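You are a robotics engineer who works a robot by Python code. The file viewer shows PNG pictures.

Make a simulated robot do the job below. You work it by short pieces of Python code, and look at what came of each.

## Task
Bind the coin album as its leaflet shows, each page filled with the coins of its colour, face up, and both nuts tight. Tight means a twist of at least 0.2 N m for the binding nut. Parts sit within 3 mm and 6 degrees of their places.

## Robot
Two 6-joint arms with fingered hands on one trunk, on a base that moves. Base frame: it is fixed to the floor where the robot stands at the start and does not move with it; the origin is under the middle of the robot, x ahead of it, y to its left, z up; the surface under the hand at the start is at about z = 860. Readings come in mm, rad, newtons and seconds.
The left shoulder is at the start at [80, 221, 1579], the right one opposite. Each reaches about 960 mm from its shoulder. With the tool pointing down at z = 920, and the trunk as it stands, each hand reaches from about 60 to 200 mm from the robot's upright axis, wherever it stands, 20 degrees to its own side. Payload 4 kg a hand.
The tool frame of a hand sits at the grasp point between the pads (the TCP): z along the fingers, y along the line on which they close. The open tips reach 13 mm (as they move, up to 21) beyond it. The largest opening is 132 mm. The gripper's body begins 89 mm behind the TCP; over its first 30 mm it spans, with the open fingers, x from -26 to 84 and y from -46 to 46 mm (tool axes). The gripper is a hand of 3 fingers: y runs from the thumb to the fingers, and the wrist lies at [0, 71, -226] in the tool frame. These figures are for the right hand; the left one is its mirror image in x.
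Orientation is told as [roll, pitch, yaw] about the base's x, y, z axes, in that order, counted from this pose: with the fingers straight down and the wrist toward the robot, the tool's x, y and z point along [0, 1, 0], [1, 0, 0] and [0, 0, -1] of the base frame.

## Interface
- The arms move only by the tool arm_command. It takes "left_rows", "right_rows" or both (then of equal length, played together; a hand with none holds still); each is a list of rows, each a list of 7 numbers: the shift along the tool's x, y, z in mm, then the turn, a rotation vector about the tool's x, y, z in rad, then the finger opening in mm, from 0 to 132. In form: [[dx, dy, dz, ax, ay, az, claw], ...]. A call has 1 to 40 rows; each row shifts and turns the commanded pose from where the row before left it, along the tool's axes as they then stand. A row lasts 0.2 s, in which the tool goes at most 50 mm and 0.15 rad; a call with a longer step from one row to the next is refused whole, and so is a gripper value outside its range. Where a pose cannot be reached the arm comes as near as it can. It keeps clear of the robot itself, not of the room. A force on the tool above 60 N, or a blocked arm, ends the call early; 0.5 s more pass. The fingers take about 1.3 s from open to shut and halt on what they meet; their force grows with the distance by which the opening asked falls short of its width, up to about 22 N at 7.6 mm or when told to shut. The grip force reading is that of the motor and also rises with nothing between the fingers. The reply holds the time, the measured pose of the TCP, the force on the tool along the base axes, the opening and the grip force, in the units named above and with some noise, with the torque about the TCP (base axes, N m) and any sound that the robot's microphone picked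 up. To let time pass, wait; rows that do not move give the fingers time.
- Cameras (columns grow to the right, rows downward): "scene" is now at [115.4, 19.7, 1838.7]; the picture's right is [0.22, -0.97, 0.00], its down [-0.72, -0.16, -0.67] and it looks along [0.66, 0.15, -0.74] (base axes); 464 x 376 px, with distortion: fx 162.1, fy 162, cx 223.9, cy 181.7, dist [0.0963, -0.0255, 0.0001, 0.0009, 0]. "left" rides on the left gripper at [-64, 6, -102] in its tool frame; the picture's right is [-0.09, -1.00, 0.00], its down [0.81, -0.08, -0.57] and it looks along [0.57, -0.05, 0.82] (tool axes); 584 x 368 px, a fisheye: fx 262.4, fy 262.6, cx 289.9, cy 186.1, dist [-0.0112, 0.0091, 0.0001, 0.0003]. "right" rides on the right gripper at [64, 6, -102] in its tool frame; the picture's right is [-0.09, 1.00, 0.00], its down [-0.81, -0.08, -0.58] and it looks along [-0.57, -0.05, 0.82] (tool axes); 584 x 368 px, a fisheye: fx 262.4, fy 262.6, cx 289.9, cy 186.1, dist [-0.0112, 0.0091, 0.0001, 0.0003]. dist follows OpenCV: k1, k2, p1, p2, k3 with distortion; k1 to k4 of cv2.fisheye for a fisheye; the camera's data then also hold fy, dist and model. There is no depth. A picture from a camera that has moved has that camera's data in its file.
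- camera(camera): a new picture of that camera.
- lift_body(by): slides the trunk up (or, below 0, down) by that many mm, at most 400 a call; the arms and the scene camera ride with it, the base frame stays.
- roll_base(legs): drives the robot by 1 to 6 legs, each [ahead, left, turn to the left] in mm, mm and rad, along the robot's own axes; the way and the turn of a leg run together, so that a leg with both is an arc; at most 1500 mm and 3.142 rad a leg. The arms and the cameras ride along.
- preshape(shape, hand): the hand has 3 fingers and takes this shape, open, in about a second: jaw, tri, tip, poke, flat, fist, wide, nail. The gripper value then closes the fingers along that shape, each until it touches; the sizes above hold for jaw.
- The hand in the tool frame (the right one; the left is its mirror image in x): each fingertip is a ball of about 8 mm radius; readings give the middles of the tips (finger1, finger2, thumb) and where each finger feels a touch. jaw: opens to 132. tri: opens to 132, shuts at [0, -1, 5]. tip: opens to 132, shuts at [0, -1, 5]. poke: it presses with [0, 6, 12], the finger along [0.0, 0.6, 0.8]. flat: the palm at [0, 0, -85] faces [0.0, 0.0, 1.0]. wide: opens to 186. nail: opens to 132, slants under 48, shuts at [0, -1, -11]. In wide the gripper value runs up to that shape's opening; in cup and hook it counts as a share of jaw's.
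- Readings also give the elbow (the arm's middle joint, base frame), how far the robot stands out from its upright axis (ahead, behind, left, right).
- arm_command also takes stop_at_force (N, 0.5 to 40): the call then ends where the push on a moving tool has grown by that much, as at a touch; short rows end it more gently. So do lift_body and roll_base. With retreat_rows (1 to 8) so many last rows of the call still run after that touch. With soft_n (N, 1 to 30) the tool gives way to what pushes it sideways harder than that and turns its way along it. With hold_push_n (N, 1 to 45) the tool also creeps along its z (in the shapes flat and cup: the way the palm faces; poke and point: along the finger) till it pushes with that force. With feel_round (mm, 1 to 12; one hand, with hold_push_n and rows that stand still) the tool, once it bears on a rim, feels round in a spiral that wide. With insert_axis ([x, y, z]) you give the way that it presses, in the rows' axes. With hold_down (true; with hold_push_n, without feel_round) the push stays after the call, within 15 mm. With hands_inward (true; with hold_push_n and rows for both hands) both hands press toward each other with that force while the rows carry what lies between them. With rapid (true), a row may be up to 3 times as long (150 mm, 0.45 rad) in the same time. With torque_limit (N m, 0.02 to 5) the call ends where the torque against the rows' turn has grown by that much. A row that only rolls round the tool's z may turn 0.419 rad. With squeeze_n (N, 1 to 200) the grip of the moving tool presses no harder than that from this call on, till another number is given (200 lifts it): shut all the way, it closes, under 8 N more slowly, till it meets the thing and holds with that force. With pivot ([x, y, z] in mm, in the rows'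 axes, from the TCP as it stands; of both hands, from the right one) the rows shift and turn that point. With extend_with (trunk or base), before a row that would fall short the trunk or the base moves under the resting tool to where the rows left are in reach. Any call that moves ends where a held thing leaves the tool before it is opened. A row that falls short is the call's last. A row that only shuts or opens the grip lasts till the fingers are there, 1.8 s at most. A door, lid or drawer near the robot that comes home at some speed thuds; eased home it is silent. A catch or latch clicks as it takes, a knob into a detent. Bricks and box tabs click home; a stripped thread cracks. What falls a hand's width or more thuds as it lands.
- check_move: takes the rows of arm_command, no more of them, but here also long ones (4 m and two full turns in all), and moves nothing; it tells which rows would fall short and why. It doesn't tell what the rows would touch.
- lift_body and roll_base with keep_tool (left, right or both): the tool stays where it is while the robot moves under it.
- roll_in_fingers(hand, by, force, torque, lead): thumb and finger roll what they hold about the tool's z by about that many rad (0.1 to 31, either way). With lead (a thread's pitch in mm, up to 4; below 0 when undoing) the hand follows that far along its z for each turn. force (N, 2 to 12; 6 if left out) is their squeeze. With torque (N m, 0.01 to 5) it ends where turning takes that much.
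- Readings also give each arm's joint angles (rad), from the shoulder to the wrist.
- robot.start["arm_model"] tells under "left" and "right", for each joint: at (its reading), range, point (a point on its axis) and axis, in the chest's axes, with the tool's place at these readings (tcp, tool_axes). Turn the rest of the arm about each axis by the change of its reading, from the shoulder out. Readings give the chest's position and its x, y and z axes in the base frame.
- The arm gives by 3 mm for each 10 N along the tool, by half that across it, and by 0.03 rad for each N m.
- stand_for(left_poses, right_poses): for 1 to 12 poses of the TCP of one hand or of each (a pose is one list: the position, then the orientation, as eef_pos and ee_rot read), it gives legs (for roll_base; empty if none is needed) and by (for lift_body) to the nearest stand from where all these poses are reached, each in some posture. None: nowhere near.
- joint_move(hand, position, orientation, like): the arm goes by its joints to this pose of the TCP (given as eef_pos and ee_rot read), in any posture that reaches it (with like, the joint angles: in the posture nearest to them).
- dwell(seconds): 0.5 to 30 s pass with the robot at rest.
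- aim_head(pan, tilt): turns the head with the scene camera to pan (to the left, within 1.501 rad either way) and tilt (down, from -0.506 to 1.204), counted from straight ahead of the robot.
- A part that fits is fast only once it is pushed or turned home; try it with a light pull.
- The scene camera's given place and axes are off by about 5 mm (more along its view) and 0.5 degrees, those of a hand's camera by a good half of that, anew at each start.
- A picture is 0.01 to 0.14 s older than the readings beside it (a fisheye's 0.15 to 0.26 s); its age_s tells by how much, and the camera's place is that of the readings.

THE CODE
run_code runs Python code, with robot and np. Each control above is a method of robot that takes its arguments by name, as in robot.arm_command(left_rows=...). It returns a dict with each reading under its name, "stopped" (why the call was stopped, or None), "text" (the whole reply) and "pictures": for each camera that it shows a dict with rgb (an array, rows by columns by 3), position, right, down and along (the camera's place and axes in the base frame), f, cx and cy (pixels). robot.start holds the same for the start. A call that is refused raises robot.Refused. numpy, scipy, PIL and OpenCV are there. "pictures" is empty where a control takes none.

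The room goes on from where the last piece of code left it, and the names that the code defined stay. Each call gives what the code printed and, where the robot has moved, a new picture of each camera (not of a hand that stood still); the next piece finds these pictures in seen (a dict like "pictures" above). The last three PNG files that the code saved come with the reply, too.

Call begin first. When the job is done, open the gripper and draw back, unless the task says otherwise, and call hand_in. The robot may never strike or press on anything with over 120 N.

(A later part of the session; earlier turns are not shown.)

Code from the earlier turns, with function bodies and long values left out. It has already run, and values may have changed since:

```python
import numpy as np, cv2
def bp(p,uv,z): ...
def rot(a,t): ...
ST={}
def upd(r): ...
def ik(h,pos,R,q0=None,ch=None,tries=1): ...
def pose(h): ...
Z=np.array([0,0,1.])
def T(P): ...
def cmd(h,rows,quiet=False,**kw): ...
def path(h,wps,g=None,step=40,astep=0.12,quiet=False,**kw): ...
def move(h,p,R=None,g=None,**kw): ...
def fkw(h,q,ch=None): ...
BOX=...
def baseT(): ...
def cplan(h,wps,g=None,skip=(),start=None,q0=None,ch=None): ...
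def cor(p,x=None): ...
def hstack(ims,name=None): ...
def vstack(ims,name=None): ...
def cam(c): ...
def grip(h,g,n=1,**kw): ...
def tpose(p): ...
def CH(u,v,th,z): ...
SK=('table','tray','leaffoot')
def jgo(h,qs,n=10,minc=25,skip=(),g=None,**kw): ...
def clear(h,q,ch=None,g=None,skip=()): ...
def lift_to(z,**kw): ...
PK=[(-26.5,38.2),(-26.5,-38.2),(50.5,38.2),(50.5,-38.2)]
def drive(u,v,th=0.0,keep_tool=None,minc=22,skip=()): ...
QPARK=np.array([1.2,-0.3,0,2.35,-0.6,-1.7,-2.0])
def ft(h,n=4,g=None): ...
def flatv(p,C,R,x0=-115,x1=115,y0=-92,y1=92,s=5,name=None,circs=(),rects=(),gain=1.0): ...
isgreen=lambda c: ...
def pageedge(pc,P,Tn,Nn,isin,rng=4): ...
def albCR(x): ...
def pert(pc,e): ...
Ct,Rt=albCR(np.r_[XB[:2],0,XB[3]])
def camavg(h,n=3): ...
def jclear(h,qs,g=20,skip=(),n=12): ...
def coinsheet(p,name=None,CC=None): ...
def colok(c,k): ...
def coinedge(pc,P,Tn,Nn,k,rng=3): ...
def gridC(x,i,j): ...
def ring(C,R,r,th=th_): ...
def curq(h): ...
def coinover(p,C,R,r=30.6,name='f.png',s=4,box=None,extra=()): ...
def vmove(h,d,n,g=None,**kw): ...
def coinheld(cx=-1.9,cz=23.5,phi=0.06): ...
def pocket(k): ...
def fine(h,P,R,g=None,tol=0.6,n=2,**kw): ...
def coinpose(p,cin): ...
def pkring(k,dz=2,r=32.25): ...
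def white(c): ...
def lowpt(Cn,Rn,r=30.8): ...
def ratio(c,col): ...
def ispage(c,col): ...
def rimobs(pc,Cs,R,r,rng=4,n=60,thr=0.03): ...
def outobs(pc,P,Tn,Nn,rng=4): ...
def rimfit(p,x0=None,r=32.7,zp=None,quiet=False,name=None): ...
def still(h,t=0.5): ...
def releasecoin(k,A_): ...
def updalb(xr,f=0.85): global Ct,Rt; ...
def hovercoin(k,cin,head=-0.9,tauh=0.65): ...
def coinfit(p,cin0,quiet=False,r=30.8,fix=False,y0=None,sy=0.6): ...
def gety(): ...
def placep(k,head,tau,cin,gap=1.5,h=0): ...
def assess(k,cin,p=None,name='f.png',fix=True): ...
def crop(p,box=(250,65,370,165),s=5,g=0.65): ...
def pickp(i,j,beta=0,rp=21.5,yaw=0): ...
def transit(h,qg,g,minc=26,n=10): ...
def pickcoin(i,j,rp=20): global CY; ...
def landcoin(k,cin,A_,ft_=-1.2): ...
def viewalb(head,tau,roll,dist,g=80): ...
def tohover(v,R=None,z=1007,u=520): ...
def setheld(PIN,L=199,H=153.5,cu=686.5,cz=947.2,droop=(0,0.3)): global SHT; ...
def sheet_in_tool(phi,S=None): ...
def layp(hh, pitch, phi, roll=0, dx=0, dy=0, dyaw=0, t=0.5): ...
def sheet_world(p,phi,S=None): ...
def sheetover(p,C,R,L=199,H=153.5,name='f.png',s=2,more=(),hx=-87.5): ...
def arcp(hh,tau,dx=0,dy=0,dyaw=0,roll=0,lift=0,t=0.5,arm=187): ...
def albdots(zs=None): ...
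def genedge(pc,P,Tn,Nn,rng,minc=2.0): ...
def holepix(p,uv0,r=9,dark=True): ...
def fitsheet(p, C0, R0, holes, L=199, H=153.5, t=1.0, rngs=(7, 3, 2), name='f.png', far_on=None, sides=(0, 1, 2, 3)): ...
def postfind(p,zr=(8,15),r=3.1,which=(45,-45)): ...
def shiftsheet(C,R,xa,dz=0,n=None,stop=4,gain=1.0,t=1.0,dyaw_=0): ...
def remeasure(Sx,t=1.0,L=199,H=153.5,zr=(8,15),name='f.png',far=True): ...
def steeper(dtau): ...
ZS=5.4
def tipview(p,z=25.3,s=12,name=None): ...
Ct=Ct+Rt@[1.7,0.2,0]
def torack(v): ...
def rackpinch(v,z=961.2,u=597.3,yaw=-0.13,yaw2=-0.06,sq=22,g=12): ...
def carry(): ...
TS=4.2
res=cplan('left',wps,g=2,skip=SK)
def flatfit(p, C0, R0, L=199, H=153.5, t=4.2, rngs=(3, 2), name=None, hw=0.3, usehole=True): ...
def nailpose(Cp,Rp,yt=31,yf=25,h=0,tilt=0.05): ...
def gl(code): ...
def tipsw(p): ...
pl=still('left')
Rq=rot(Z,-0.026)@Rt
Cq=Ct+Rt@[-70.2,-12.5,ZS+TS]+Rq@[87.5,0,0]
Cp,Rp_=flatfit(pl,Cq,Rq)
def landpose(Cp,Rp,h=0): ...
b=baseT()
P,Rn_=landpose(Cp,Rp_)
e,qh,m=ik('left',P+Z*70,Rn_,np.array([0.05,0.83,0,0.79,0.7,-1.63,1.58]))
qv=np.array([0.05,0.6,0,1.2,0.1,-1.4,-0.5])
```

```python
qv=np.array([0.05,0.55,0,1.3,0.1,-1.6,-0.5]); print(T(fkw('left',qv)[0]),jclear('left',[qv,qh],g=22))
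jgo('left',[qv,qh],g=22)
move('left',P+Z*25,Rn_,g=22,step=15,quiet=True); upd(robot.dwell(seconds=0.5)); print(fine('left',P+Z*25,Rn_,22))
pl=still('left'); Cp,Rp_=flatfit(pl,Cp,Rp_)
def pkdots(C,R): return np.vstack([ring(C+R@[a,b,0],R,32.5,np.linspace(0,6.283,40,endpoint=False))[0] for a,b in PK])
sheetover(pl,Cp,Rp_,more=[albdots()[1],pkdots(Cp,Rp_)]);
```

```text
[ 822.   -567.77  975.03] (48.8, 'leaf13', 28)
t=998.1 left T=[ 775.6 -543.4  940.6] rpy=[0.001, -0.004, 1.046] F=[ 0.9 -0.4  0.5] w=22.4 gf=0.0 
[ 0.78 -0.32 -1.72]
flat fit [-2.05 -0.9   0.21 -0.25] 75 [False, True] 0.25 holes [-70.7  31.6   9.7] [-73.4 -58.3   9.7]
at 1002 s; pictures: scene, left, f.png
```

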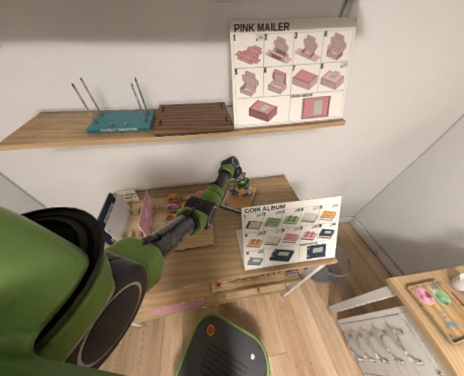

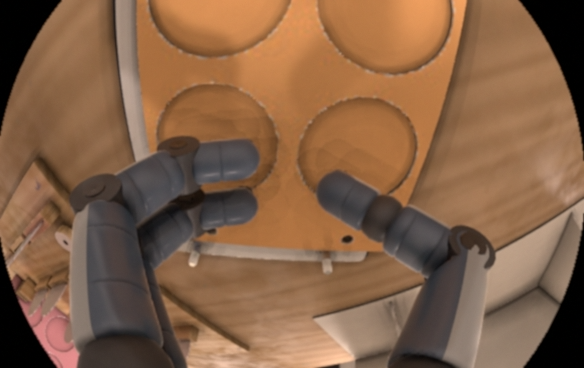

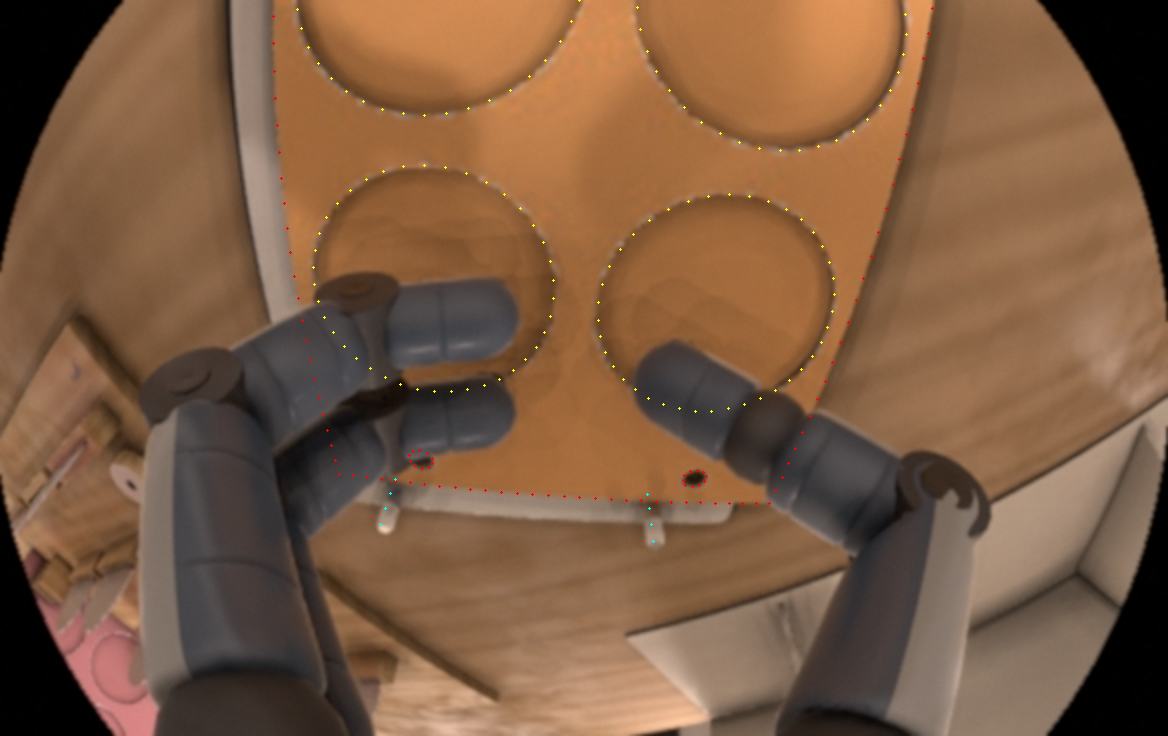

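```python
pc=cor(pl); tipsP=[bp(pc,np.array(uv),864.8+25.3)[0] for uv in ((192.2,263.7),(327.5,271.0))]; print([Rt.T@(t-Ct) for t in tipsP])
P,Rn_=landpose(Cp,Rp_)
move('left',P+Z*8,Rn_,g=22,step=8,quiet=True); upd(robot.dwell(seconds=0.5)); print(fine('left',P+Z*8,Rn_,22,n=1))
r=vmove('left',-Z*13,10,g=22,stop_at_force=2.5); print(T(P))
p0=still('left'); print(ST['left_mean force'])
r=cmd('left',[[0,0,0,0,0,0,0]]*5,squeeze_n=6,hold_push_n=4); print(r['stopped'])
pl=still('left'); print(T(pose('left')[0]),ST['left_mean force'],ST['left_touch'],ST['left_fingertips'],ST['left_width'],ST['left_gripper_force'])
vstack([crop(p,(150,110,430,290),3,0.7) for p in (p0,pl)],'f.png');
```

```text
[array([-89.21,  43.58,  25.3 ]), array([-88.14, -45.95,  25.3 ])]
[-0.59 -1.22 -1.21]
t=1006.5 left T=[ 772.4 -542.8  869.6] rpy=[0.004, 0.005, 1.041] F=[-0.4 -1.7  5.3] w=22.7 gf=0.0 
[ 771.94 -542.87  870.29]
[0.07, -1.26, 5.41]
t=1008.5 left T=[ 772.3 -541.4  870.1] rpy=[0.003, 0.003, 1.043] F=[-1.1  0.4  5.1] w=6.7 gf=6.1  left_touch=[[-15.4, 8.2, -3.7], [16.0, 10.0, -3.0], [0.0, -6.1, -2.9]]
None
[ 772.8  -544.06  867.3 ] [-0.22, -0.65, 4.75] [[-15.4, 8.2, -3.7], [16.0, 10.0, -3.0], [0.0, -6.1, -2.9]] [[-12.2, 8.2, -12.9], [12.9, 11.7, -11.8], [0.6, -5.8, -13.3]] 4.5 6.2
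at 1009 s; pictures: scene, left, f.png
```

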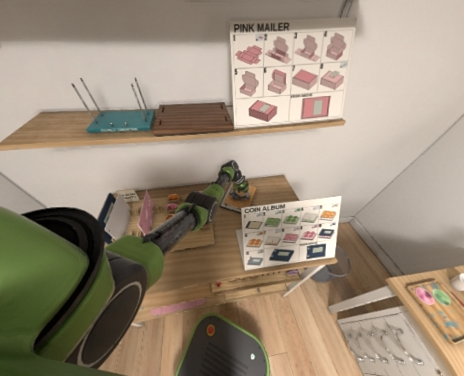

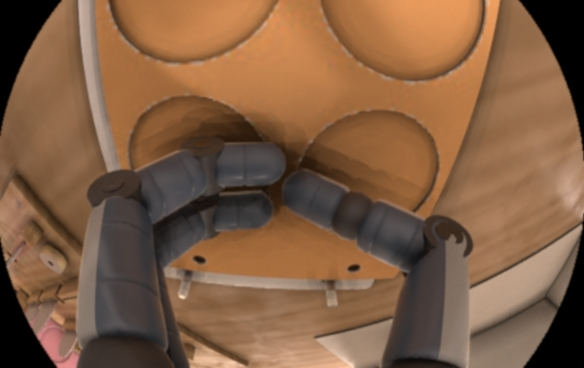

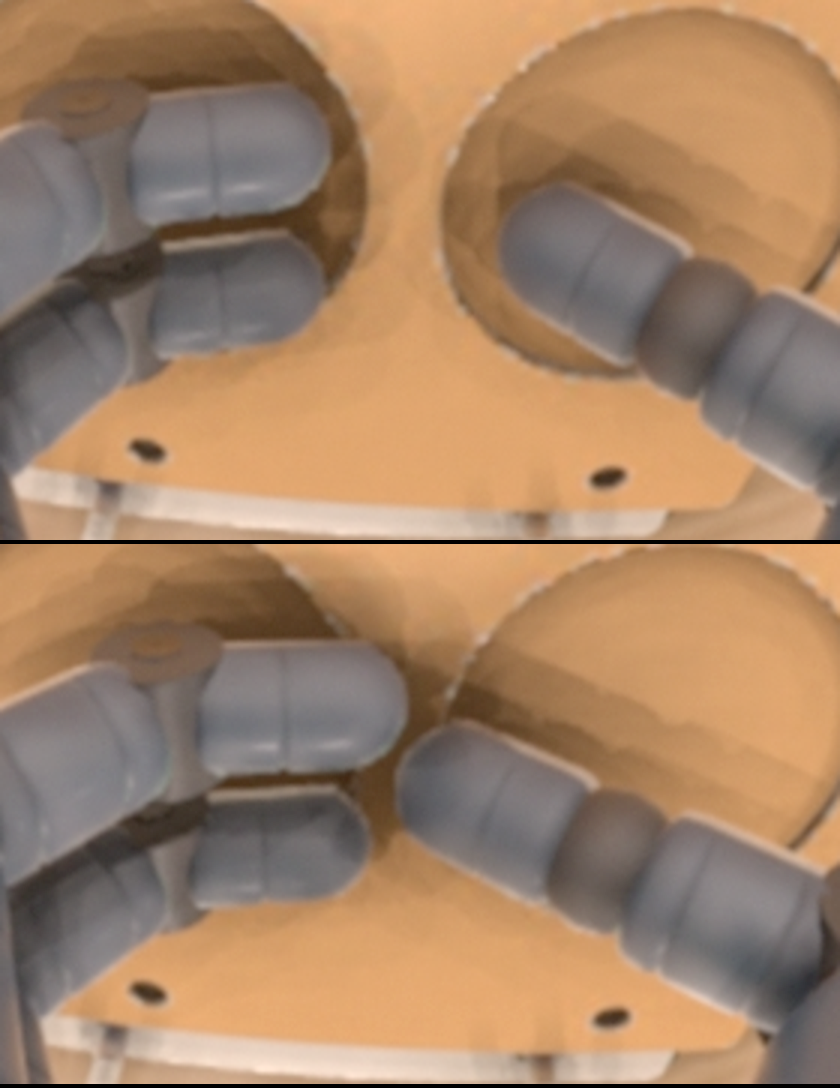

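```python
def pivot(h,Pv,axis,ang,dP=(0,0,0),n=4,g=0,**kw):
    p,R_=pose(h); wps=[]
    for s in np.linspace(0,1,n+1)[1:]:
        M=rot(axis,ang*s); wps.append((Pv+M@(p-Pv)+np.array(dP)*s,M@R_))
    return path(h,wps,g=g,**kw)
FUL=Ct+Rt@[100,0,ZS]
r=pivot('left',FUL,Rp_[:,1],0.05,dP=Z*2.5,n=5,squeeze_n=7)
p1=still('left'); print(ST['left_mean force'],r.get('left_touch'),ST['left_fingertips'],ST['left_width'],ST['left_gripper_force'])
vstack([crop(p,(150,110,430,320),3,0.7) for p in (pl,p1)],'f.png');
```

```text
t=1010.2 left T=[ 772.1 -541.5  870.9] rpy=[0.022, 0.0, 1.043] F=[-0.   0.3 -0.1] w=0.1 gf=7.0 STOP stopped in row 4 (left hand): the held thing left the tool; the commanded pose is now the measured one
[0.33, 0.05, 0.3] None [[-12.1, 5.0, -12.2], [12.6, 7.8, -13.3], [0.8, -0.7, -14.6]] 0.1 7.0
at 1011 s; pictures: scene, left, f.png
```

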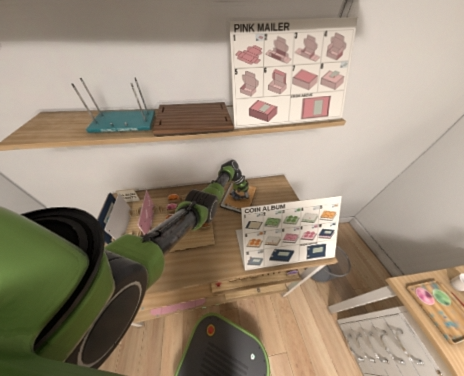

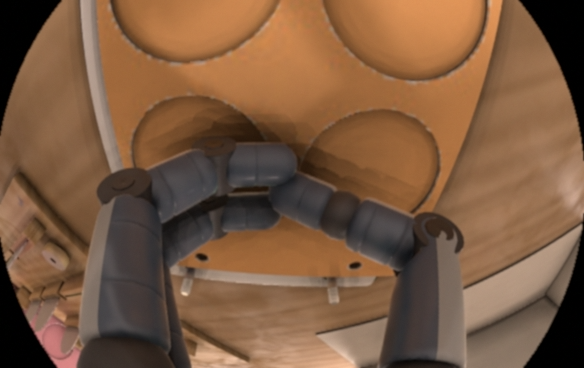

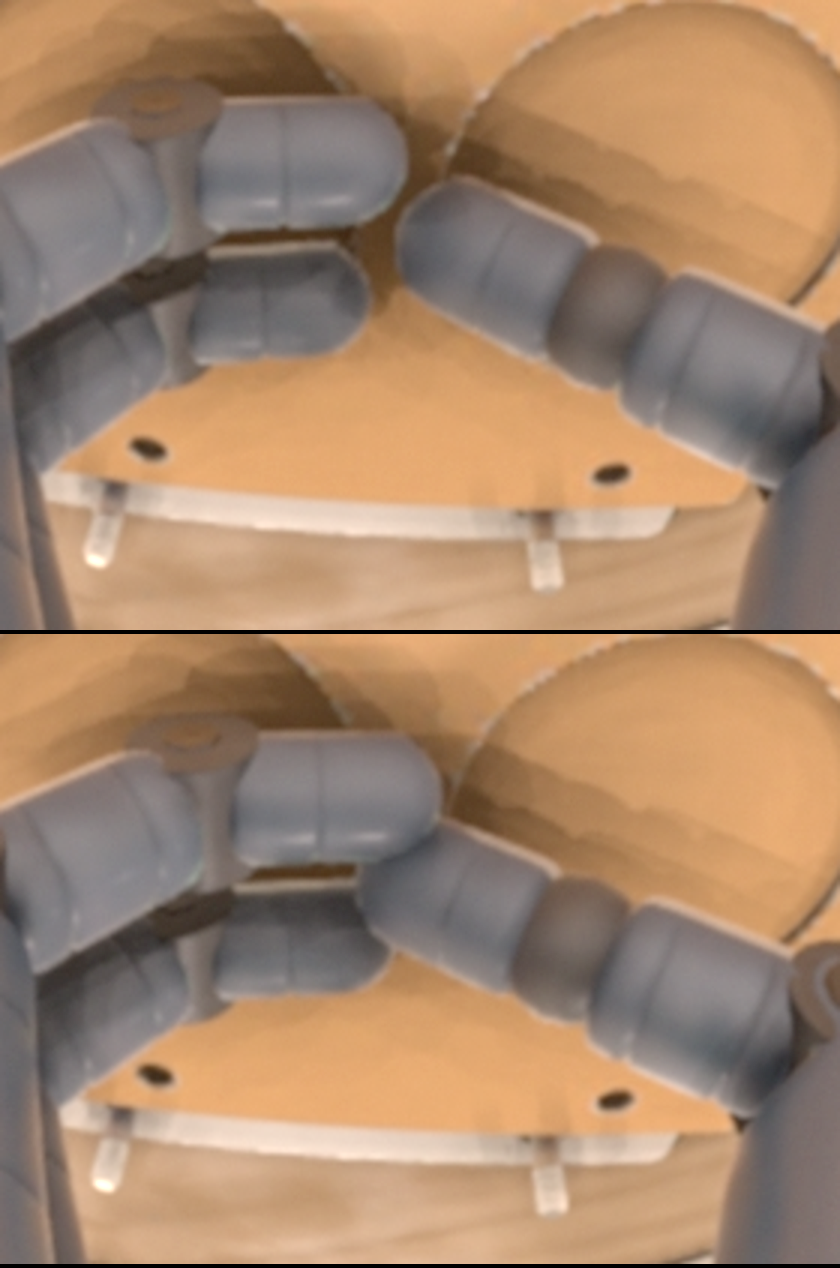

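```python
vmove('left',Z*8,2,g=22,quiet=True); grip('left',22,2,quiet=True)
pl=still('left'); Cp,Rp_=flatfit(pl,Cp,Rp_)
P,Rn_=landpose(Cp,Rp_); P=P+Rp_[:,1]*3+Rp_[:,0]*3
move('left',P+Z*5,Rn_,g=22,quiet=True); upd(robot.dwell(seconds=0.5))
r=vmove('left',-Z*8,8,g=22,stop_at_force=2.5); print(ft('left',1)[0])
log=[]
for i in range(8):
    r=vmove('left',Rp_[:,1]*2.5,1,g=22,quiet=True); log.append(np.r_[Rt.T@(pose('left')[0]-Ct),Rt.T@np.array(r['left_contact_force'])])
print(np.array(log))
vmove('left',Z*25,2,g=22,quiet=True)
pl=still('left')
flatv(pl,Ct+Z*(ZS+TS),Rt,-120,100,-110,100,s=4,rects=[(199,153.5)],circs=[(-87.5,45,3),(-87.5,-45,3)],gain=1.1,name='f.png');
```

```text
flat fit [2.54 1.48 0.83 1.22] 68 [True, True] 1.45 holes [-68.7  32.   10.5] [-70.3 -58.   10.5]
t=1016.1 left T=[ 779.5 -540.7  870.1] rpy=[-0.001, 0.001, 1.052] F=[-0.1  0.1  1.1] w=22.2 gf=0.0 
[-0.25 -0.44  1.81]
[[-4.51 -6.52  5.4  -0.25 -1.28  1.8 ]
 [-4.79 -3.77  4.9   0.06 -0.31  2.6 ]
 [-4.83 -2.35  4.7  -0.66  0.38  1.5 ]
 [-4.33  1.11  3.9   0.56 -0.37  1.5 ]
 [-4.92  3.9   4.9  -0.91 -0.9   0.9 ]
 [-4.48  5.06  4.7  -1.7  -2.52  3.4 ]
 [-3.47  9.47  5.7   0.16 -0.32  1.8 ]
 [-5.48 11.21  5.4   0.13 -0.62  3.  ]]
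at 1023 s; pictures: scene, left, f.png
```

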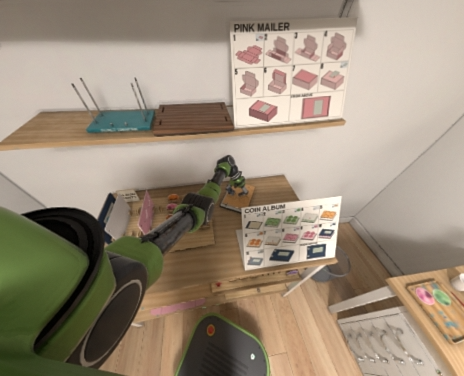

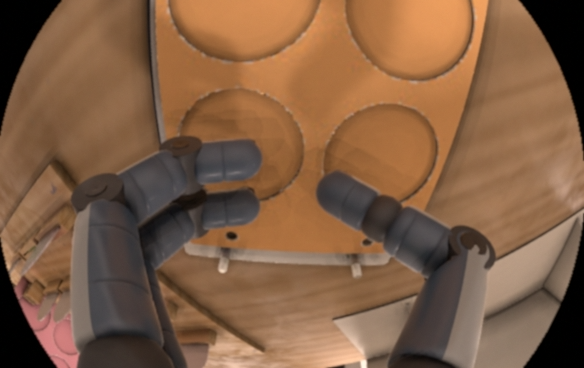

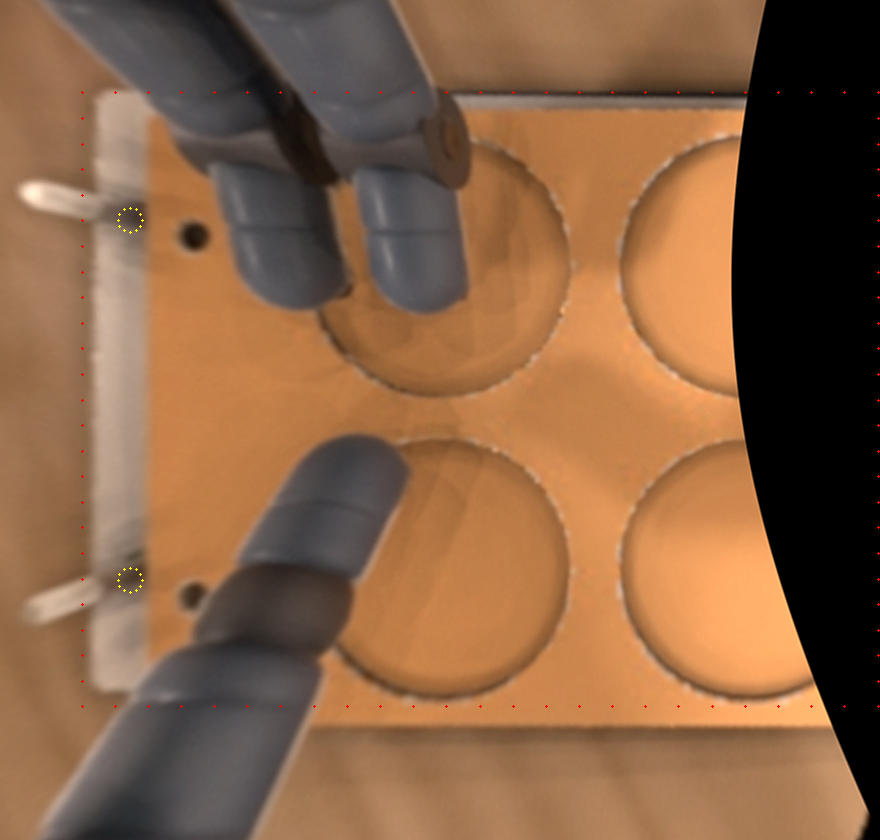

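```python
Rq=Rt.copy(); Cq=Ct+Rt@[-71.7+87.5,-4,ZS+TS]
Cp,Rp_=flatfit(pl,Cq,Rq)
pc=cor(pl); tipsP=[bp(pc,np.array(uv),864.8+25.3)[0] for uv in ((222.6,269.3),(356.5,273.0))]; print([Rt.T@(t-Ct) for t in tipsP])
def hookpose(Cp,Rp,w=100,tilt=0.4,out=4.6,y=0,h=0,yaw=0):
    ex_=rot(Z,yaw)@Rp[:,0]*[1,1,0]; ex_/=np.linalg.norm(ex_)
    yv=-np.cos(tilt)*ex_+np.sin(tilt)*Z; zv=-np.sin(tilt)*ex_-np.cos(tilt)*Z; R=np.c_[np.cross(yv,zv),yv,zv]
    B=Cp+Rp@[99.5+out,y,0]+Z*(np.sqrt(64-min(out,8)**2)+h)
    return B-R@[0,-(w/2+8.7),3.8],R
P,Rh=hookpose(Cp,Rp_)
for st in [(60,-400,-0.55,1300),(60,-440,-0.55,1330),(60,-480,-0.55,1370),(60,-480,-0.3,1330)]:
    ch=CH(*st); print(st,clear('right',np.array(QPARK),ch,30))
    for yaw in (0,0.3,-0.3):
      P,Rh=hookpose(Cp,Rp_,yaw=yaw)
      for seed in ([0.1,0.9,0,0.6,0,-1.2,2.8],[0.1,0.9,0,0.6,0,-1.2,-2.8]):
        e,q,m=ik('left',P,Rh,np.array(seed),ch)
        if e<0.5: print('  ',yaw,q,round(m,2),clear('left',q,ch,100,SK))
```

```text
flat fit [ 0.67 -0.39  0.25 -0.26] 74 [True, True] 0.28 holes [-70.9  40.8   9.9] [-71.1 -49.2   9.9]
[array([-88.09,  45.55,  25.3 ]), array([-85.72, -42.69,  25.3 ])]
(60, -400, -0.55, 1300) (83.2, 'table2', 14)
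(60, -440, -0.55, 1330) (43.2, 'table2', 14)
   0.3 [ 0.1   1.07  0.    0.48 -0.07 -1.27 -2.88] 0.12 (5.4, 'leaf13', 41)
   -0.3 [ 0.13  1.08  0.    0.46  0.11 -1.27  2.74] 0.26 (1.1, 'wall', 9)
(60, -480, -0.55, 1370) (3.2, 'table2', 14)
   0.3 [ 0.15  0.98  0.    0.56 -0.06 -1.24 -2.94] 0.06 (5.0, 'leaf13', 41)
   -0.3 [ 0.18  0.99  0.    0.52  0.13 -1.25  2.68] 0.32 (1.1, 'wall', 9)
(60, -480, -0.3, 1330) (-19.0, 'table2', 14)
at 1023 s; pictures: none, as the robot has not moved
```

```python
import itertools,time
t0=time.time(); out=[]
for h,sts in (('left',[(60,v,-0.8,zc) for v in (-360,-410) for zc in (1380,1440)]),('right',[(60,v,0.8,zc) for v in (-150,-200,-250) for zc in (1380,1440)])):
  for st in sts:
    ch=CH(*st)
    for yaw,y,w,tilt in itertools.product((0.35,-0.35),(0,-25),(60,100),(0.4,)):
        P,Rh=hookpose(Cp,Rp_,w=w,tilt=tilt,y=y,yaw=yaw)
        e,q,m=ik(h,P,Rh,np.array([0.3*(1 if h=='left' else -1)*(1 if h=='left' else 1),0.9,0,0.6,0,-1.2,-2.8*np.sign(yaw)]),ch)
        if e<0.5: c=clear(h,q,ch,w,SK); out.append((min(c[0],m*200),h,st,yaw,y,w,np.round(q,2).tolist(),round(m,2),c))
out.sort(key=lambda o:-o[0])
for o in out[:10]: print(o)
print([o for o in out if o[1]=='left'][:4]); print(time.time()-t0)
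```

```text
(29.9, 'left', (60, -360, -0.8, 1380), 0.35, -25, 100, [0.25, 1.04, 0.0, 0.4, -0.12, -1.17, -2.71], np.float64(0.29), (29.9, 'wall', 15))
(29.9, 'left', (60, -410, -0.8, 1440), 0.35, -25, 100, [0.32, 0.94, 0.0, 0.41, -0.11, -1.08, -2.77], np.float64(0.23), (29.9, 'wall', 15))
(17.9, 'left', (60, -360, -0.8, 1380), 0.35, 0, 100, [0.29, 1.03, 0.0, 0.42, -0.11, -1.17, -2.75], np.float64(0.25), (17.9, 'wall', 15))
(17.9, 'left', (60, -410, -0.8, 1440), 0.35, 0, 100, [0.36, 0.96, 0.0, 0.39, -0.1, -1.06, -2.81], np.float64(0.19), (17.9, 'wall', 15))
(11.7, 'left', (60, -410, -0.8, 1380), 0.35, -25, 60, [0.33, 0.98, 0.0, 0.5, -0.1, -1.2, -2.8], np.float64(0.2), (11.7, 'wall', 15))
(10.4, 'left', (60, -360, -0.8, 1380), -0.35, -25, 100, [0.28, 1.03, 0.0, 0.42, 0.1, -1.17, 2.78], np.float64(0.22), (10.4, 'wall', 9))
(10.4, 'left', (60, -410, -0.8, 1440), -0.35, -25, 100, [0.35, 0.95, 0.0, 0.39, 0.13, -1.08, 2.69], np.float64(0.31), (10.4, 'wall', 9))
(-0.3, 'left', (60, -410, -0.8, 1380), 0.35, 0, 60, [0.36, 0.99, 0.0, 0.47, -0.09, -1.18, -2.84], np.float64(0.17), (-0.3, 'wall', 15))
(-1.7, 'left', (60, -360, -0.8, 1380), -0.35, 0, 100, [0.32, 1.03, 0.0, 0.41, 0.12, -1.17, 2.74], np.float64(0.26), (-1.7, 'wall', 9))
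(-1.7, 'left', (60, -410, -0.8, 1380), -0.35, -25, 60, [0.34, 0.98, 0.0, 0.49, 0.12, -1.2, 2.72], np.float64(0.28), (-1.7, 'wall', 9))
[(29.9, 'left', (60, -360, -0.8, 1380), 0.35, -25, 100, [0.25, 1.04, 0.0, 0.4, -0.12, -1.17, -2.71], np.float64(0.29), (29.9, 'wall', 15)), (29.9, 'left', (60, -410, -0.8, 1440), 0.35, -25, 100, [0.32, 0.94, 0.0, 0.41, -0.11, -1.08, -2.77], np.float64(0.23), (29.9, 'wall', 15)), (17.9, 'left', (60, -360, -0.8, 1380), 0.35, 0, 100, [0.29, 1.03, 0.0, 0.42, -0.11, -1.17, -2.75], np.float64(0.25), (17.9, 'wall', 15)), (17.9, 'left', (60, -410, -0.8, 1440), 0.35, 0, 100, [0.36, 0.96, 0.0, 0.39, -0.1, -1.06, -2.81], np.float64(0.19), (17.9, 'wall', 15))]
9.265871524810791
at 1023 s; pictures: none, as the robot has not moved
```

```python
vmove('left',Z*60,3,g=22,quiet=True); print(clear('left',curq('left'),None,132))
upd(robot.preshape(shape='jaw',hand='left')); grip('left',100,2,quiet=True)
drive(60,-385,-0.8,keep_tool='left'); print(curq('left'),ST['chest position'])
P,Rh=hookpose(Cp,Rp_,y=-25,yaw=0.35,out=5.2)
e,qh,m=ik('left',P+Z*45,Rh,np.array([0.3,1.0,0,0.4,-0.1,-1.15,-2.75])); print(e,qh,m,clear('left',qh,None,100))
e,q2,m=ik('left',P-Z*6,Rh,qh); print(e,q2,m,clear('left',q2,None,100,SK))
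for qv in ([0.28,0.45,0,1.45,0.1,-1.7,-0.3],[0.28,0.5,0,1.4,0,-1.7,-1.0]):
    print(jclear('left',[np.array(qv),qh],g=100))
```

```text
(78.5, 'wall', 13)
base [  61.28 -388.67   -0.8 ] None [693.0, 290.0, 560.0, 557.0]
[ 0.5   0.58  0.    1.31  0.74 -1.95  1.61] [274.4, -283.7, 1401.9]
2.72943013109306e-13 [ 0.29  0.92  0.    0.71 -0.11 -1.35 -2.78] 0.22679291340588037 (20.8, 'leaf13', 41)
2.0708277444956106e-13 [ 0.29  0.98  0.    0.44 -0.11 -1.14 -2.75] 0.250669634012318 (29.4, 'wall', 15)
(-21.9, 'leaf13', 24)
(-22.3, 'leaf13', 24)
at 1031 s; pictures: scene, right, left
```

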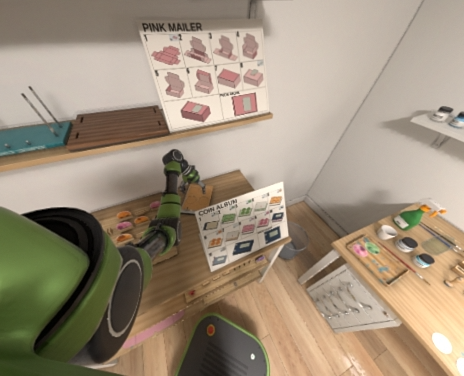

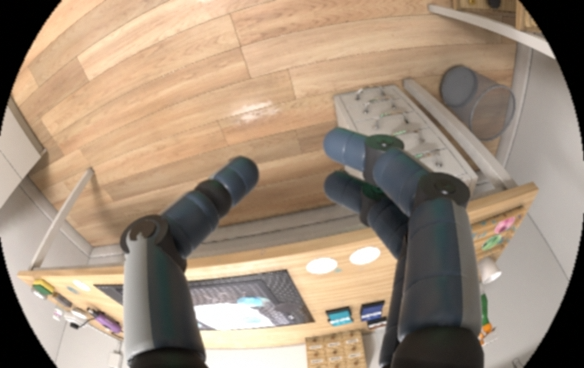

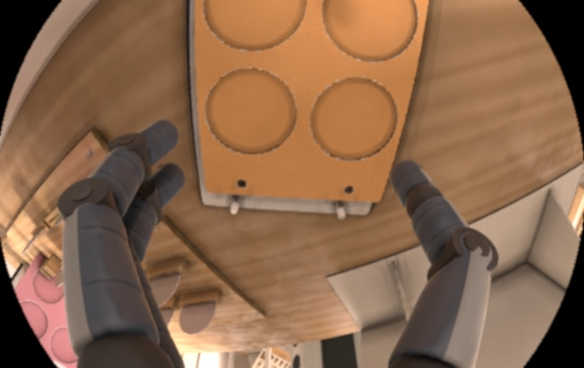

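```python
b=baseT()
for zc in (1402,1415,1425):
    ch=CH(b[0],b[1],b[2],zc)
    for dz in (35,-7):
        e,q,m=ik('left',P+Z*dz,Rh,qh,ch); print(zc,dz,round(e,1),q,clear('left',q,ch,100,SK))
e,qh,m=ik('left',P+Z*30,Rh,qh)
def tryvias(vs): 
    qs=[np.array(v,float) for v in vs]+[qh]; return jclear('left',qs,g=100),qs
for vs in ([[0.65,0.45,0,1.5,0.2,-1.75,0.3],[0.65,0.5,0,1.4,0,-1.5,-2.7],[0.42,0.85,0,0.85,-0.1,-1.5,-2.75]],
           [[0.6,0.5,0,1.45,0.2,-1.8,0.3],[0.55,0.6,0,1.3,0,-1.6,-2.7],[0.4,0.85,0,0.85,-0.1,-1.55,-2.75]]):
    print(tryvias(vs)[0],[T(fkw('left',np.array(v))[0]) for v in vs])
```

```text
1402 35 0.0 [ 0.29  0.9   0.    0.71 -0.11 -1.33 -2.77] (16.6, 'leaf13', 41)
1402 -7 0.0 [ 0.29  0.95  0.    0.5  -0.11 -1.17 -2.75] (29.4, 'wall', 15)
1415 35 0.0 [ 0.29  0.91  0.    0.66 -0.11 -1.29 -2.77] (29.4, 'wall', 15)
1415 -7 0.0 [ 0.29  0.99  0.    0.38 -0.12 -1.09 -2.74] (29.4, 'wall', 15)
1425 35 0.0 [ 0.29  0.92  0.    0.61 -0.11 -1.25 -2.76] (29.4, 'wall', 15)
1425 -7 1.0 [ 0.29  1.05  0.    0.21 -0.12 -0.99 -2.73] (30.2, 'wall', 15)
(-8.9, 'wall', 3) [array([ 918.18, -409.8 ,  975.89]), array([ 816.97, -414.01,  933.64]), array([ 834.48, -530.55,  957.58])]
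(-10.0, 'wall', 3) [array([ 917.04, -443.56,  980.04]), array([ 808.42, -469.56,  956.75]), array([ 818.88, -537.63,  959.79])]
at 1031 s; pictures: none, as the robot has not moved
```

```python
grip('left',30,3,quiet=True)
lift_to(1414,keep_tool='left')
e,qh,m=ik('left',P+Z*30,Rh,qh); print(e,qh)
def jc(qs,g,q0=None,n=10):
    q=curq('left') if q0 is None else q0; worst=(999,'',0)
    for q1 in qs:
        for s in np.linspace(0,1,n)[1:]:
            c=clear('left',q+(q1-q)*s,None,g,())
            if c[0]<worst[0]: worst=c
        q=q1
    return worst
rs=np.random.RandomState(1); bestv=None
for it in range(60):
    a=np.array([rs.uniform(.5,.75),rs.uniform(.15,.5),0,rs.uniform(1.5,2.0),rs.uniform(-.2,.4),rs.uniform(-1.9,-1.6),rs.uniform(0,1.2)])
    b_=a.copy(); b_[4]=rs.uniform(-.3,.2); b_[6]=-2.7; b_[5]=rs.uniform(-1.8,-1.5)
    c_=np.array([rs.uniform(.38,.5),rs.uniform(.75,.9),0,rs.uniform(.8,1.0),-0.1,-1.5,-2.75])
    w=jc([a,b_,c_,qh],30,n=7)
    if bestv is None or w[0]>bestv[0][0]: bestv=(w,[a,b_,c_,qh])
    if w[0]>27: break
print(it,bestv, jc(bestv[1],30,n=20))
```

```text
chest 1411.5 None
4.83368902129986e-13 [ 0.29  0.94  0.    0.59 -0.11 -1.26 -2.76]
59 ((25.3, 'wall', 15), [array([ 0.65,  0.26,  0.  ,  1.96,  0.35, -1.82,  0.13]), array([ 0.65,  0.26,  0.  ,  1.96, -0.2 , -1.65, -2.7 ]), array([ 0.47,  0.78,  0.  ,  0.85, -0.1 , -1.5 , -2.75]), array([ 0.29,  0.94,  0.  ,  0.59, -0.11, -1.26, -2.76])]) (25.3, 'wall', 15)
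at 1035 s; pictures: scene, right, left
```

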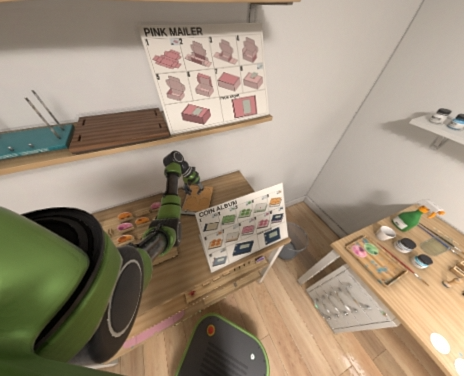

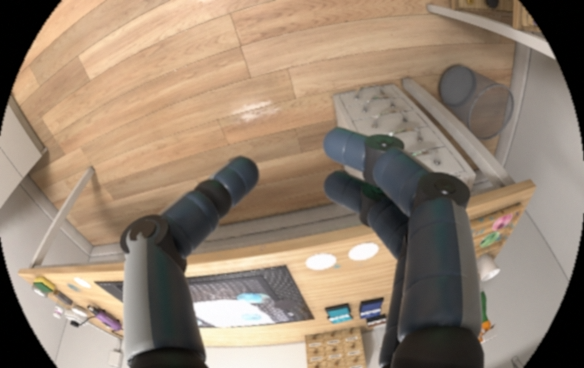

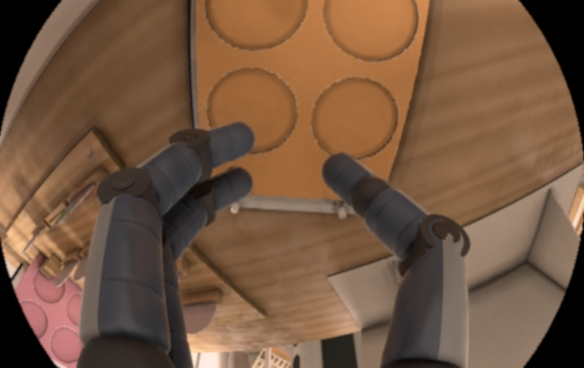

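```python
ALBBOX=([670,-660,860],[930,-415,891])
BOX['album']=ALBBOX; c=jc(bestv[1][:3],30,n=15); del BOX['album']; print(c)
assert c[0]>20
jgo('left',bestv[1][:3],g=30,minc=20)
grip('left',100,3,quiet=True)
res=cplan('left',[(P+Z*30,Rh)],g=100); print(res); assert res['clear'][0]>18
move('left',P+Z*30,Rh,g=100,step=10,astep=0.05,stop_at_force=5)
pl=still('left'); print(ST['left_fingertips'])
Cp,Rp_=flatfit(pl,Cp,Rp_)
sheetover(pl,Cp,Rp_,more=[albdots()[1],tipsw(pl),pkdots(Cp,Rp_)]);
```

```text
(11.0, 'album', 2)
Traceback (most recent call last):
  File "code231", line 3, in <module>
    assert c[0]>20
           ^^^^^^^
AssertionError
at 1035 s; pictures: none, as the robot has not moved
```

```python
def albboxes(on=True):
    for k in ('alb','post0','post1'): BOX.pop(k,None)
    if on:
        BOX['alb']=([660,-670,860],[935,-410,876])
        for i,y in enumerate((45,-45)):
            c=T(Ct+Rt@[-87.5,y,0]); BOX[f'post{i}']=([c[0]-5,c[1]-5,860],[c[0]+5,c[1]+5,891])
albboxes(); c=jc(bestv[1][:3],30,n=15); albboxes(False); print(c)
assert c[0]>20
jgo('left',bestv[1][:3],g=30,minc=20)
vmove('left',Z*10,2,g=100,quiet=True); grip('left',100,2,quiet=True)
res=cplan('left',[(P+Z*30,Rh)],g=100); print(res); assert res['clear'][0]>18
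move('left',P+Z*30,Rh,g=100,step=10,astep=0.05,stop_at_force=5)
pl=still('left'); print(ST['left_fingertips'])
Cp,Rp_=flatfit(pl,Cp,Rp_)
sheetover(pl,Cp,Rp_,more=[albdots()[1],tipsw(pl),pkdots(Cp,Rp_)]);
```

```text
(26.0, 'alb', 2)
t=1048.3 left T=[ 813.8 -491.4  927.2] rpy=[-0.049, -0.539, -3.056] F=[-0.4 -0.4 -0.2] w=29.8 gf=0.0 
{'err': np.float64(0.0), 'margin': np.float64(0.24), 'clear': (23.8, 'leaf13', 41), 'q': array([ 0.29,  0.94,  0.  ,  0.59, -0.11, -1.26, -2.76]), 'jump': np.float64(0.09)}
t=1055.0 left T=[ 828.8 -614.5  938.4] rpy=[0.001, -0.404, 2.988] F=[-0.  -0.2 -0.1] w=100.2 gf=0.0 
[[-12.2, 57.9, 5.5], [11.2, 57.8, 5.4], [-0.3, -59.2, 4.0]]
flat fit [ 3.45  1.35 -0.13  0.22] 84 [False, True] 0.2 holes [-67.6  42.    9.7] [-67.6 -48.    9.7]
at 1056 s; pictures: scene, left, f.png
```

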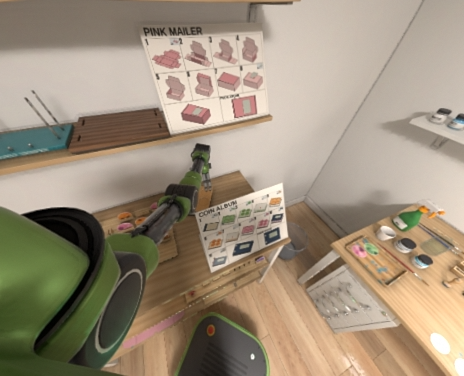

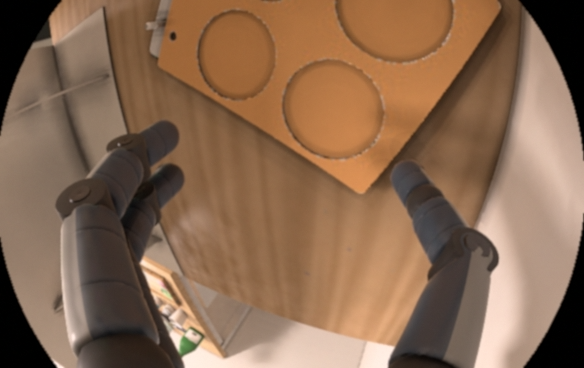

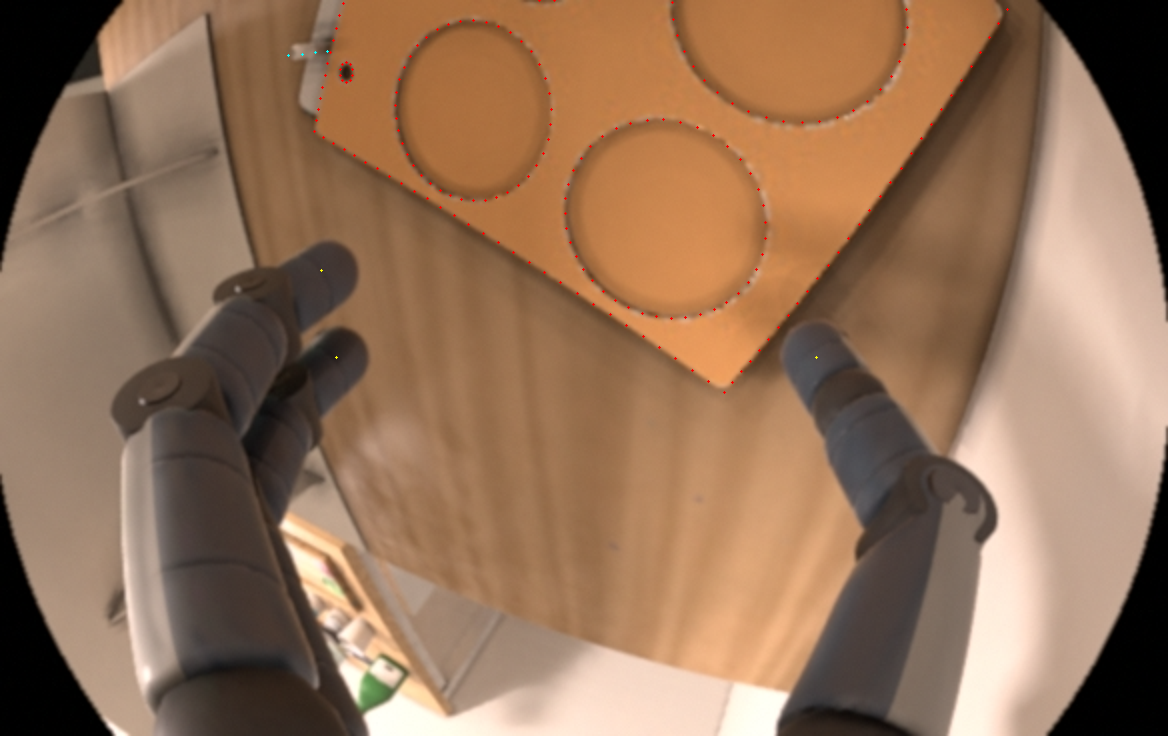

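```python
def thumbrel(p,Cp,Rp):
    tp,tR=tpose(p); return Rp.T@(tp+tR@[0,-59,3.9]-Cp)-[99.5,0,0]
P,Rh=hookpose(Cp,Rp_,y=-25,yaw=0.35,out=5.0)
move('left',P+Z*7,Rh,g=100,step=6,stop_at_force=3,quiet=True)
for it in range(2):
    pl=still('left'); Cp,Rp_=flatfit(pl,Cp,Rp_); t_=thumbrel(pl,Cp,Rp_); print('thumb vs edge',t_)
    if abs(t_[0]-5)<0.7: break
    vmove('left',Rp_[:,0]*(5-t_[0])*0.9,1,g=100,quiet=True)
sheetover(pl,Cp,Rp_,more=[albdots()[1],tipsw(pl),pkdots(Cp,Rp_)]); F0=ft('left',2); print(F0[:2],curq('left'))
```

```text
flat fit [ 0.65 -0.31 -1.11 -0.09] 85 [True, True] 123.99 holes [-66.9  41.8   8.6] [-67.  -48.2   8.6]
thumb vs edge [  5.3  -25.02  13.49]
(array([-0.14,  0.04,  0.01]), array([-0.01, -0.01,  0.01])) [ 0.29  0.95  0.    0.5  -0.12 -1.17 -2.75]
at 1059 s; pictures: scene, left, f.png
```

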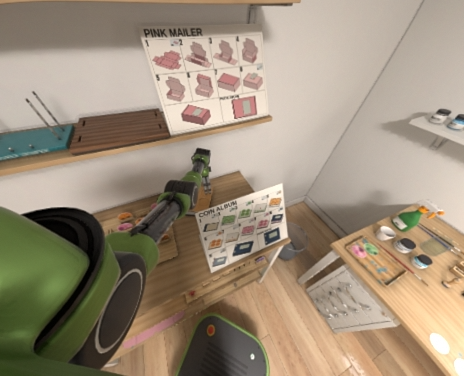

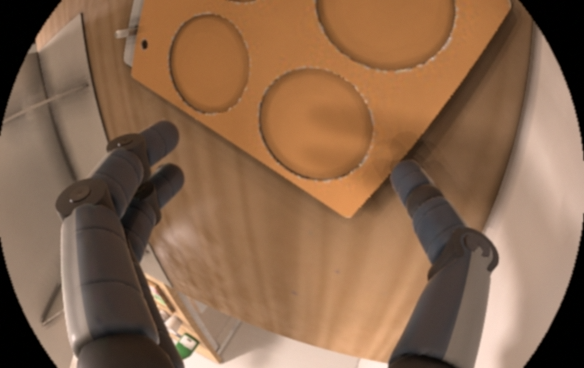

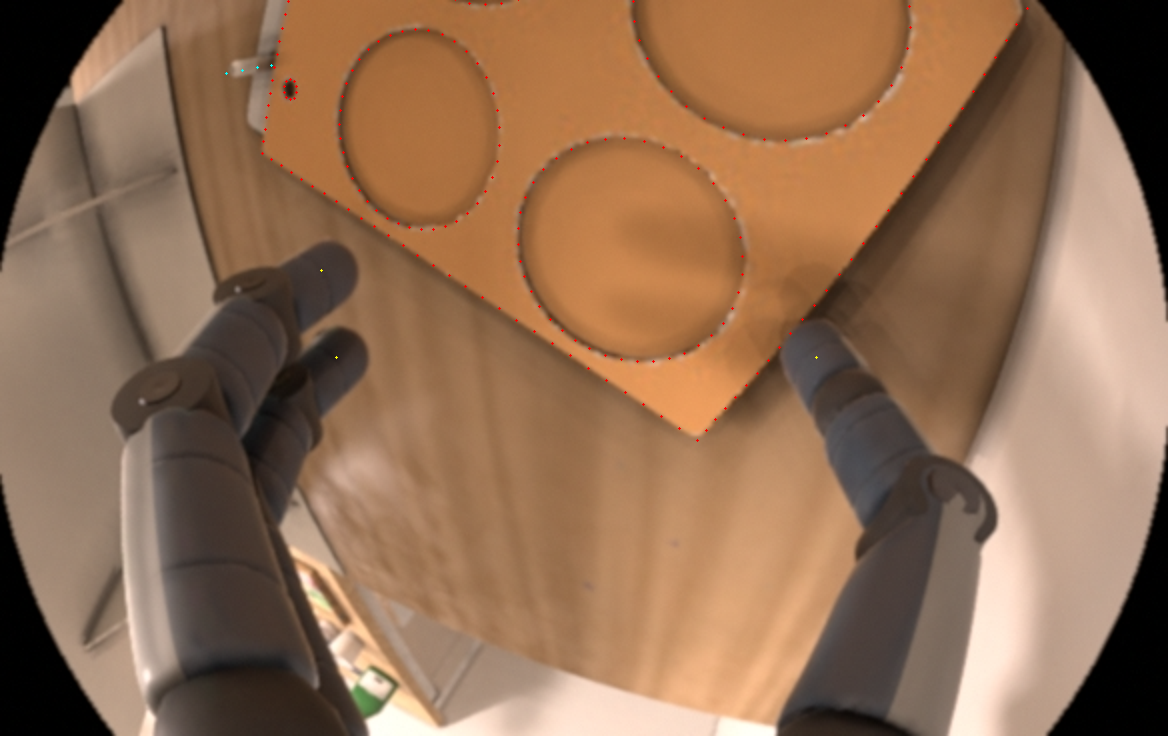

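```python
exp_=Rp_[:,0]
vmove('left',-Z*6-exp_*0.7,3,g=100,stop_at_force=3,quiet=True)
ims=[]
def probe():
    p=still('left'); print(np.round(thumbrel(p,Cp,Rp_),1),'F',np.round(Rt.T@np.array(ST['left_mean force']),1),ST['left_touch'][2] if 'left_touch' in LASTR else None)
    ims.append(crop(p,(70,0,200,100),4,0.8)); return p
_dw=robot.dwell
def still(h,t=0.5):
    global LASTR
    LASTR=robot.dwell(seconds=t); upd(LASTR); return cam(h)
pl=probe()
for i in range(3):
    vmove('left',-Z*1.6,1,g=100,quiet=True); pl=probe()
    if ST['left_mean force'][2]>7: break
hstack(ims,'f.png');
```

```text
[  5.1 -27.    7.5] F [0.5 0.  1.7] None
[  3.9 -26.5   5.9] F [ 0.4 -0.1  1.4] None
[  3.5 -25.3   4.5] F [ 0.6 -0.4  1. ] None
[  3.5 -24.8   2.3] F [ 1.3 -0.7  0.7] None
at 1064 s; pictures: scene, left
```

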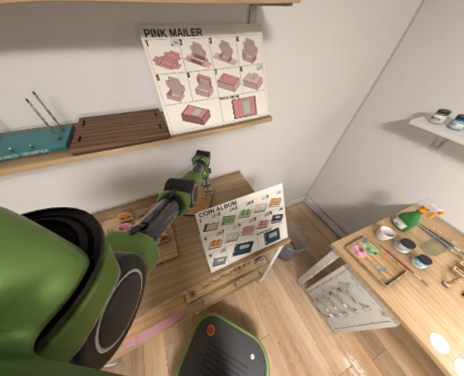

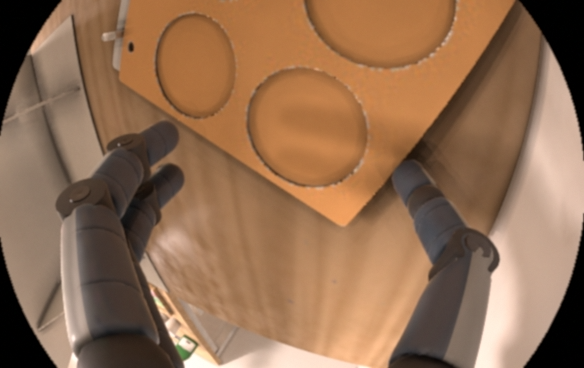

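```python
vmove('left',Z*35+exp_*3,4,g=100,quiet=True)
pl=still('left')
Cp,Rp_=flatfit(pl,Cp-exp_*3,Rp_,rngs=(6,3,2),usehole=False)
sheetover(pl,Cp,Rp_,more=[albdots()[1],pkdots(Cp,Rp_)],name='f2.png')
grip('left',30,3,quiet=True)
back=bestv[1][2]+np.array([0,0.03,0,0.03,0,0,0]); print(jc([back,bestv[1][1]],30))
move('left',*fkw('left',back)[:2],g=30,step=12,astep=0.05,quiet=True); jgo('left',[bestv[1][1]],g=30,minc=20)
print(T(pose('left')[0]),clear('left',curq('left'),None,132))
```

```text
flat fit [-0.37  1.6   0.23  0.91] 85 [False, False] 0.16 holes [-70.7  42.6   8.8] [-69.9 -47.4   8.8]
(15.3, 'wall', 19)
t=1073.0 left T=[ 745.7 -357.3 1006.8] rpy=[0.091, -0.105, -2.808] F=[ 0.6 -0.  -0.8] w=28.6 gf=0.1 
[ 745.68 -357.3  1006.8 ] (34.0, 'shelf', 13)
at 1073 s; pictures: scene, left, f2.png
```

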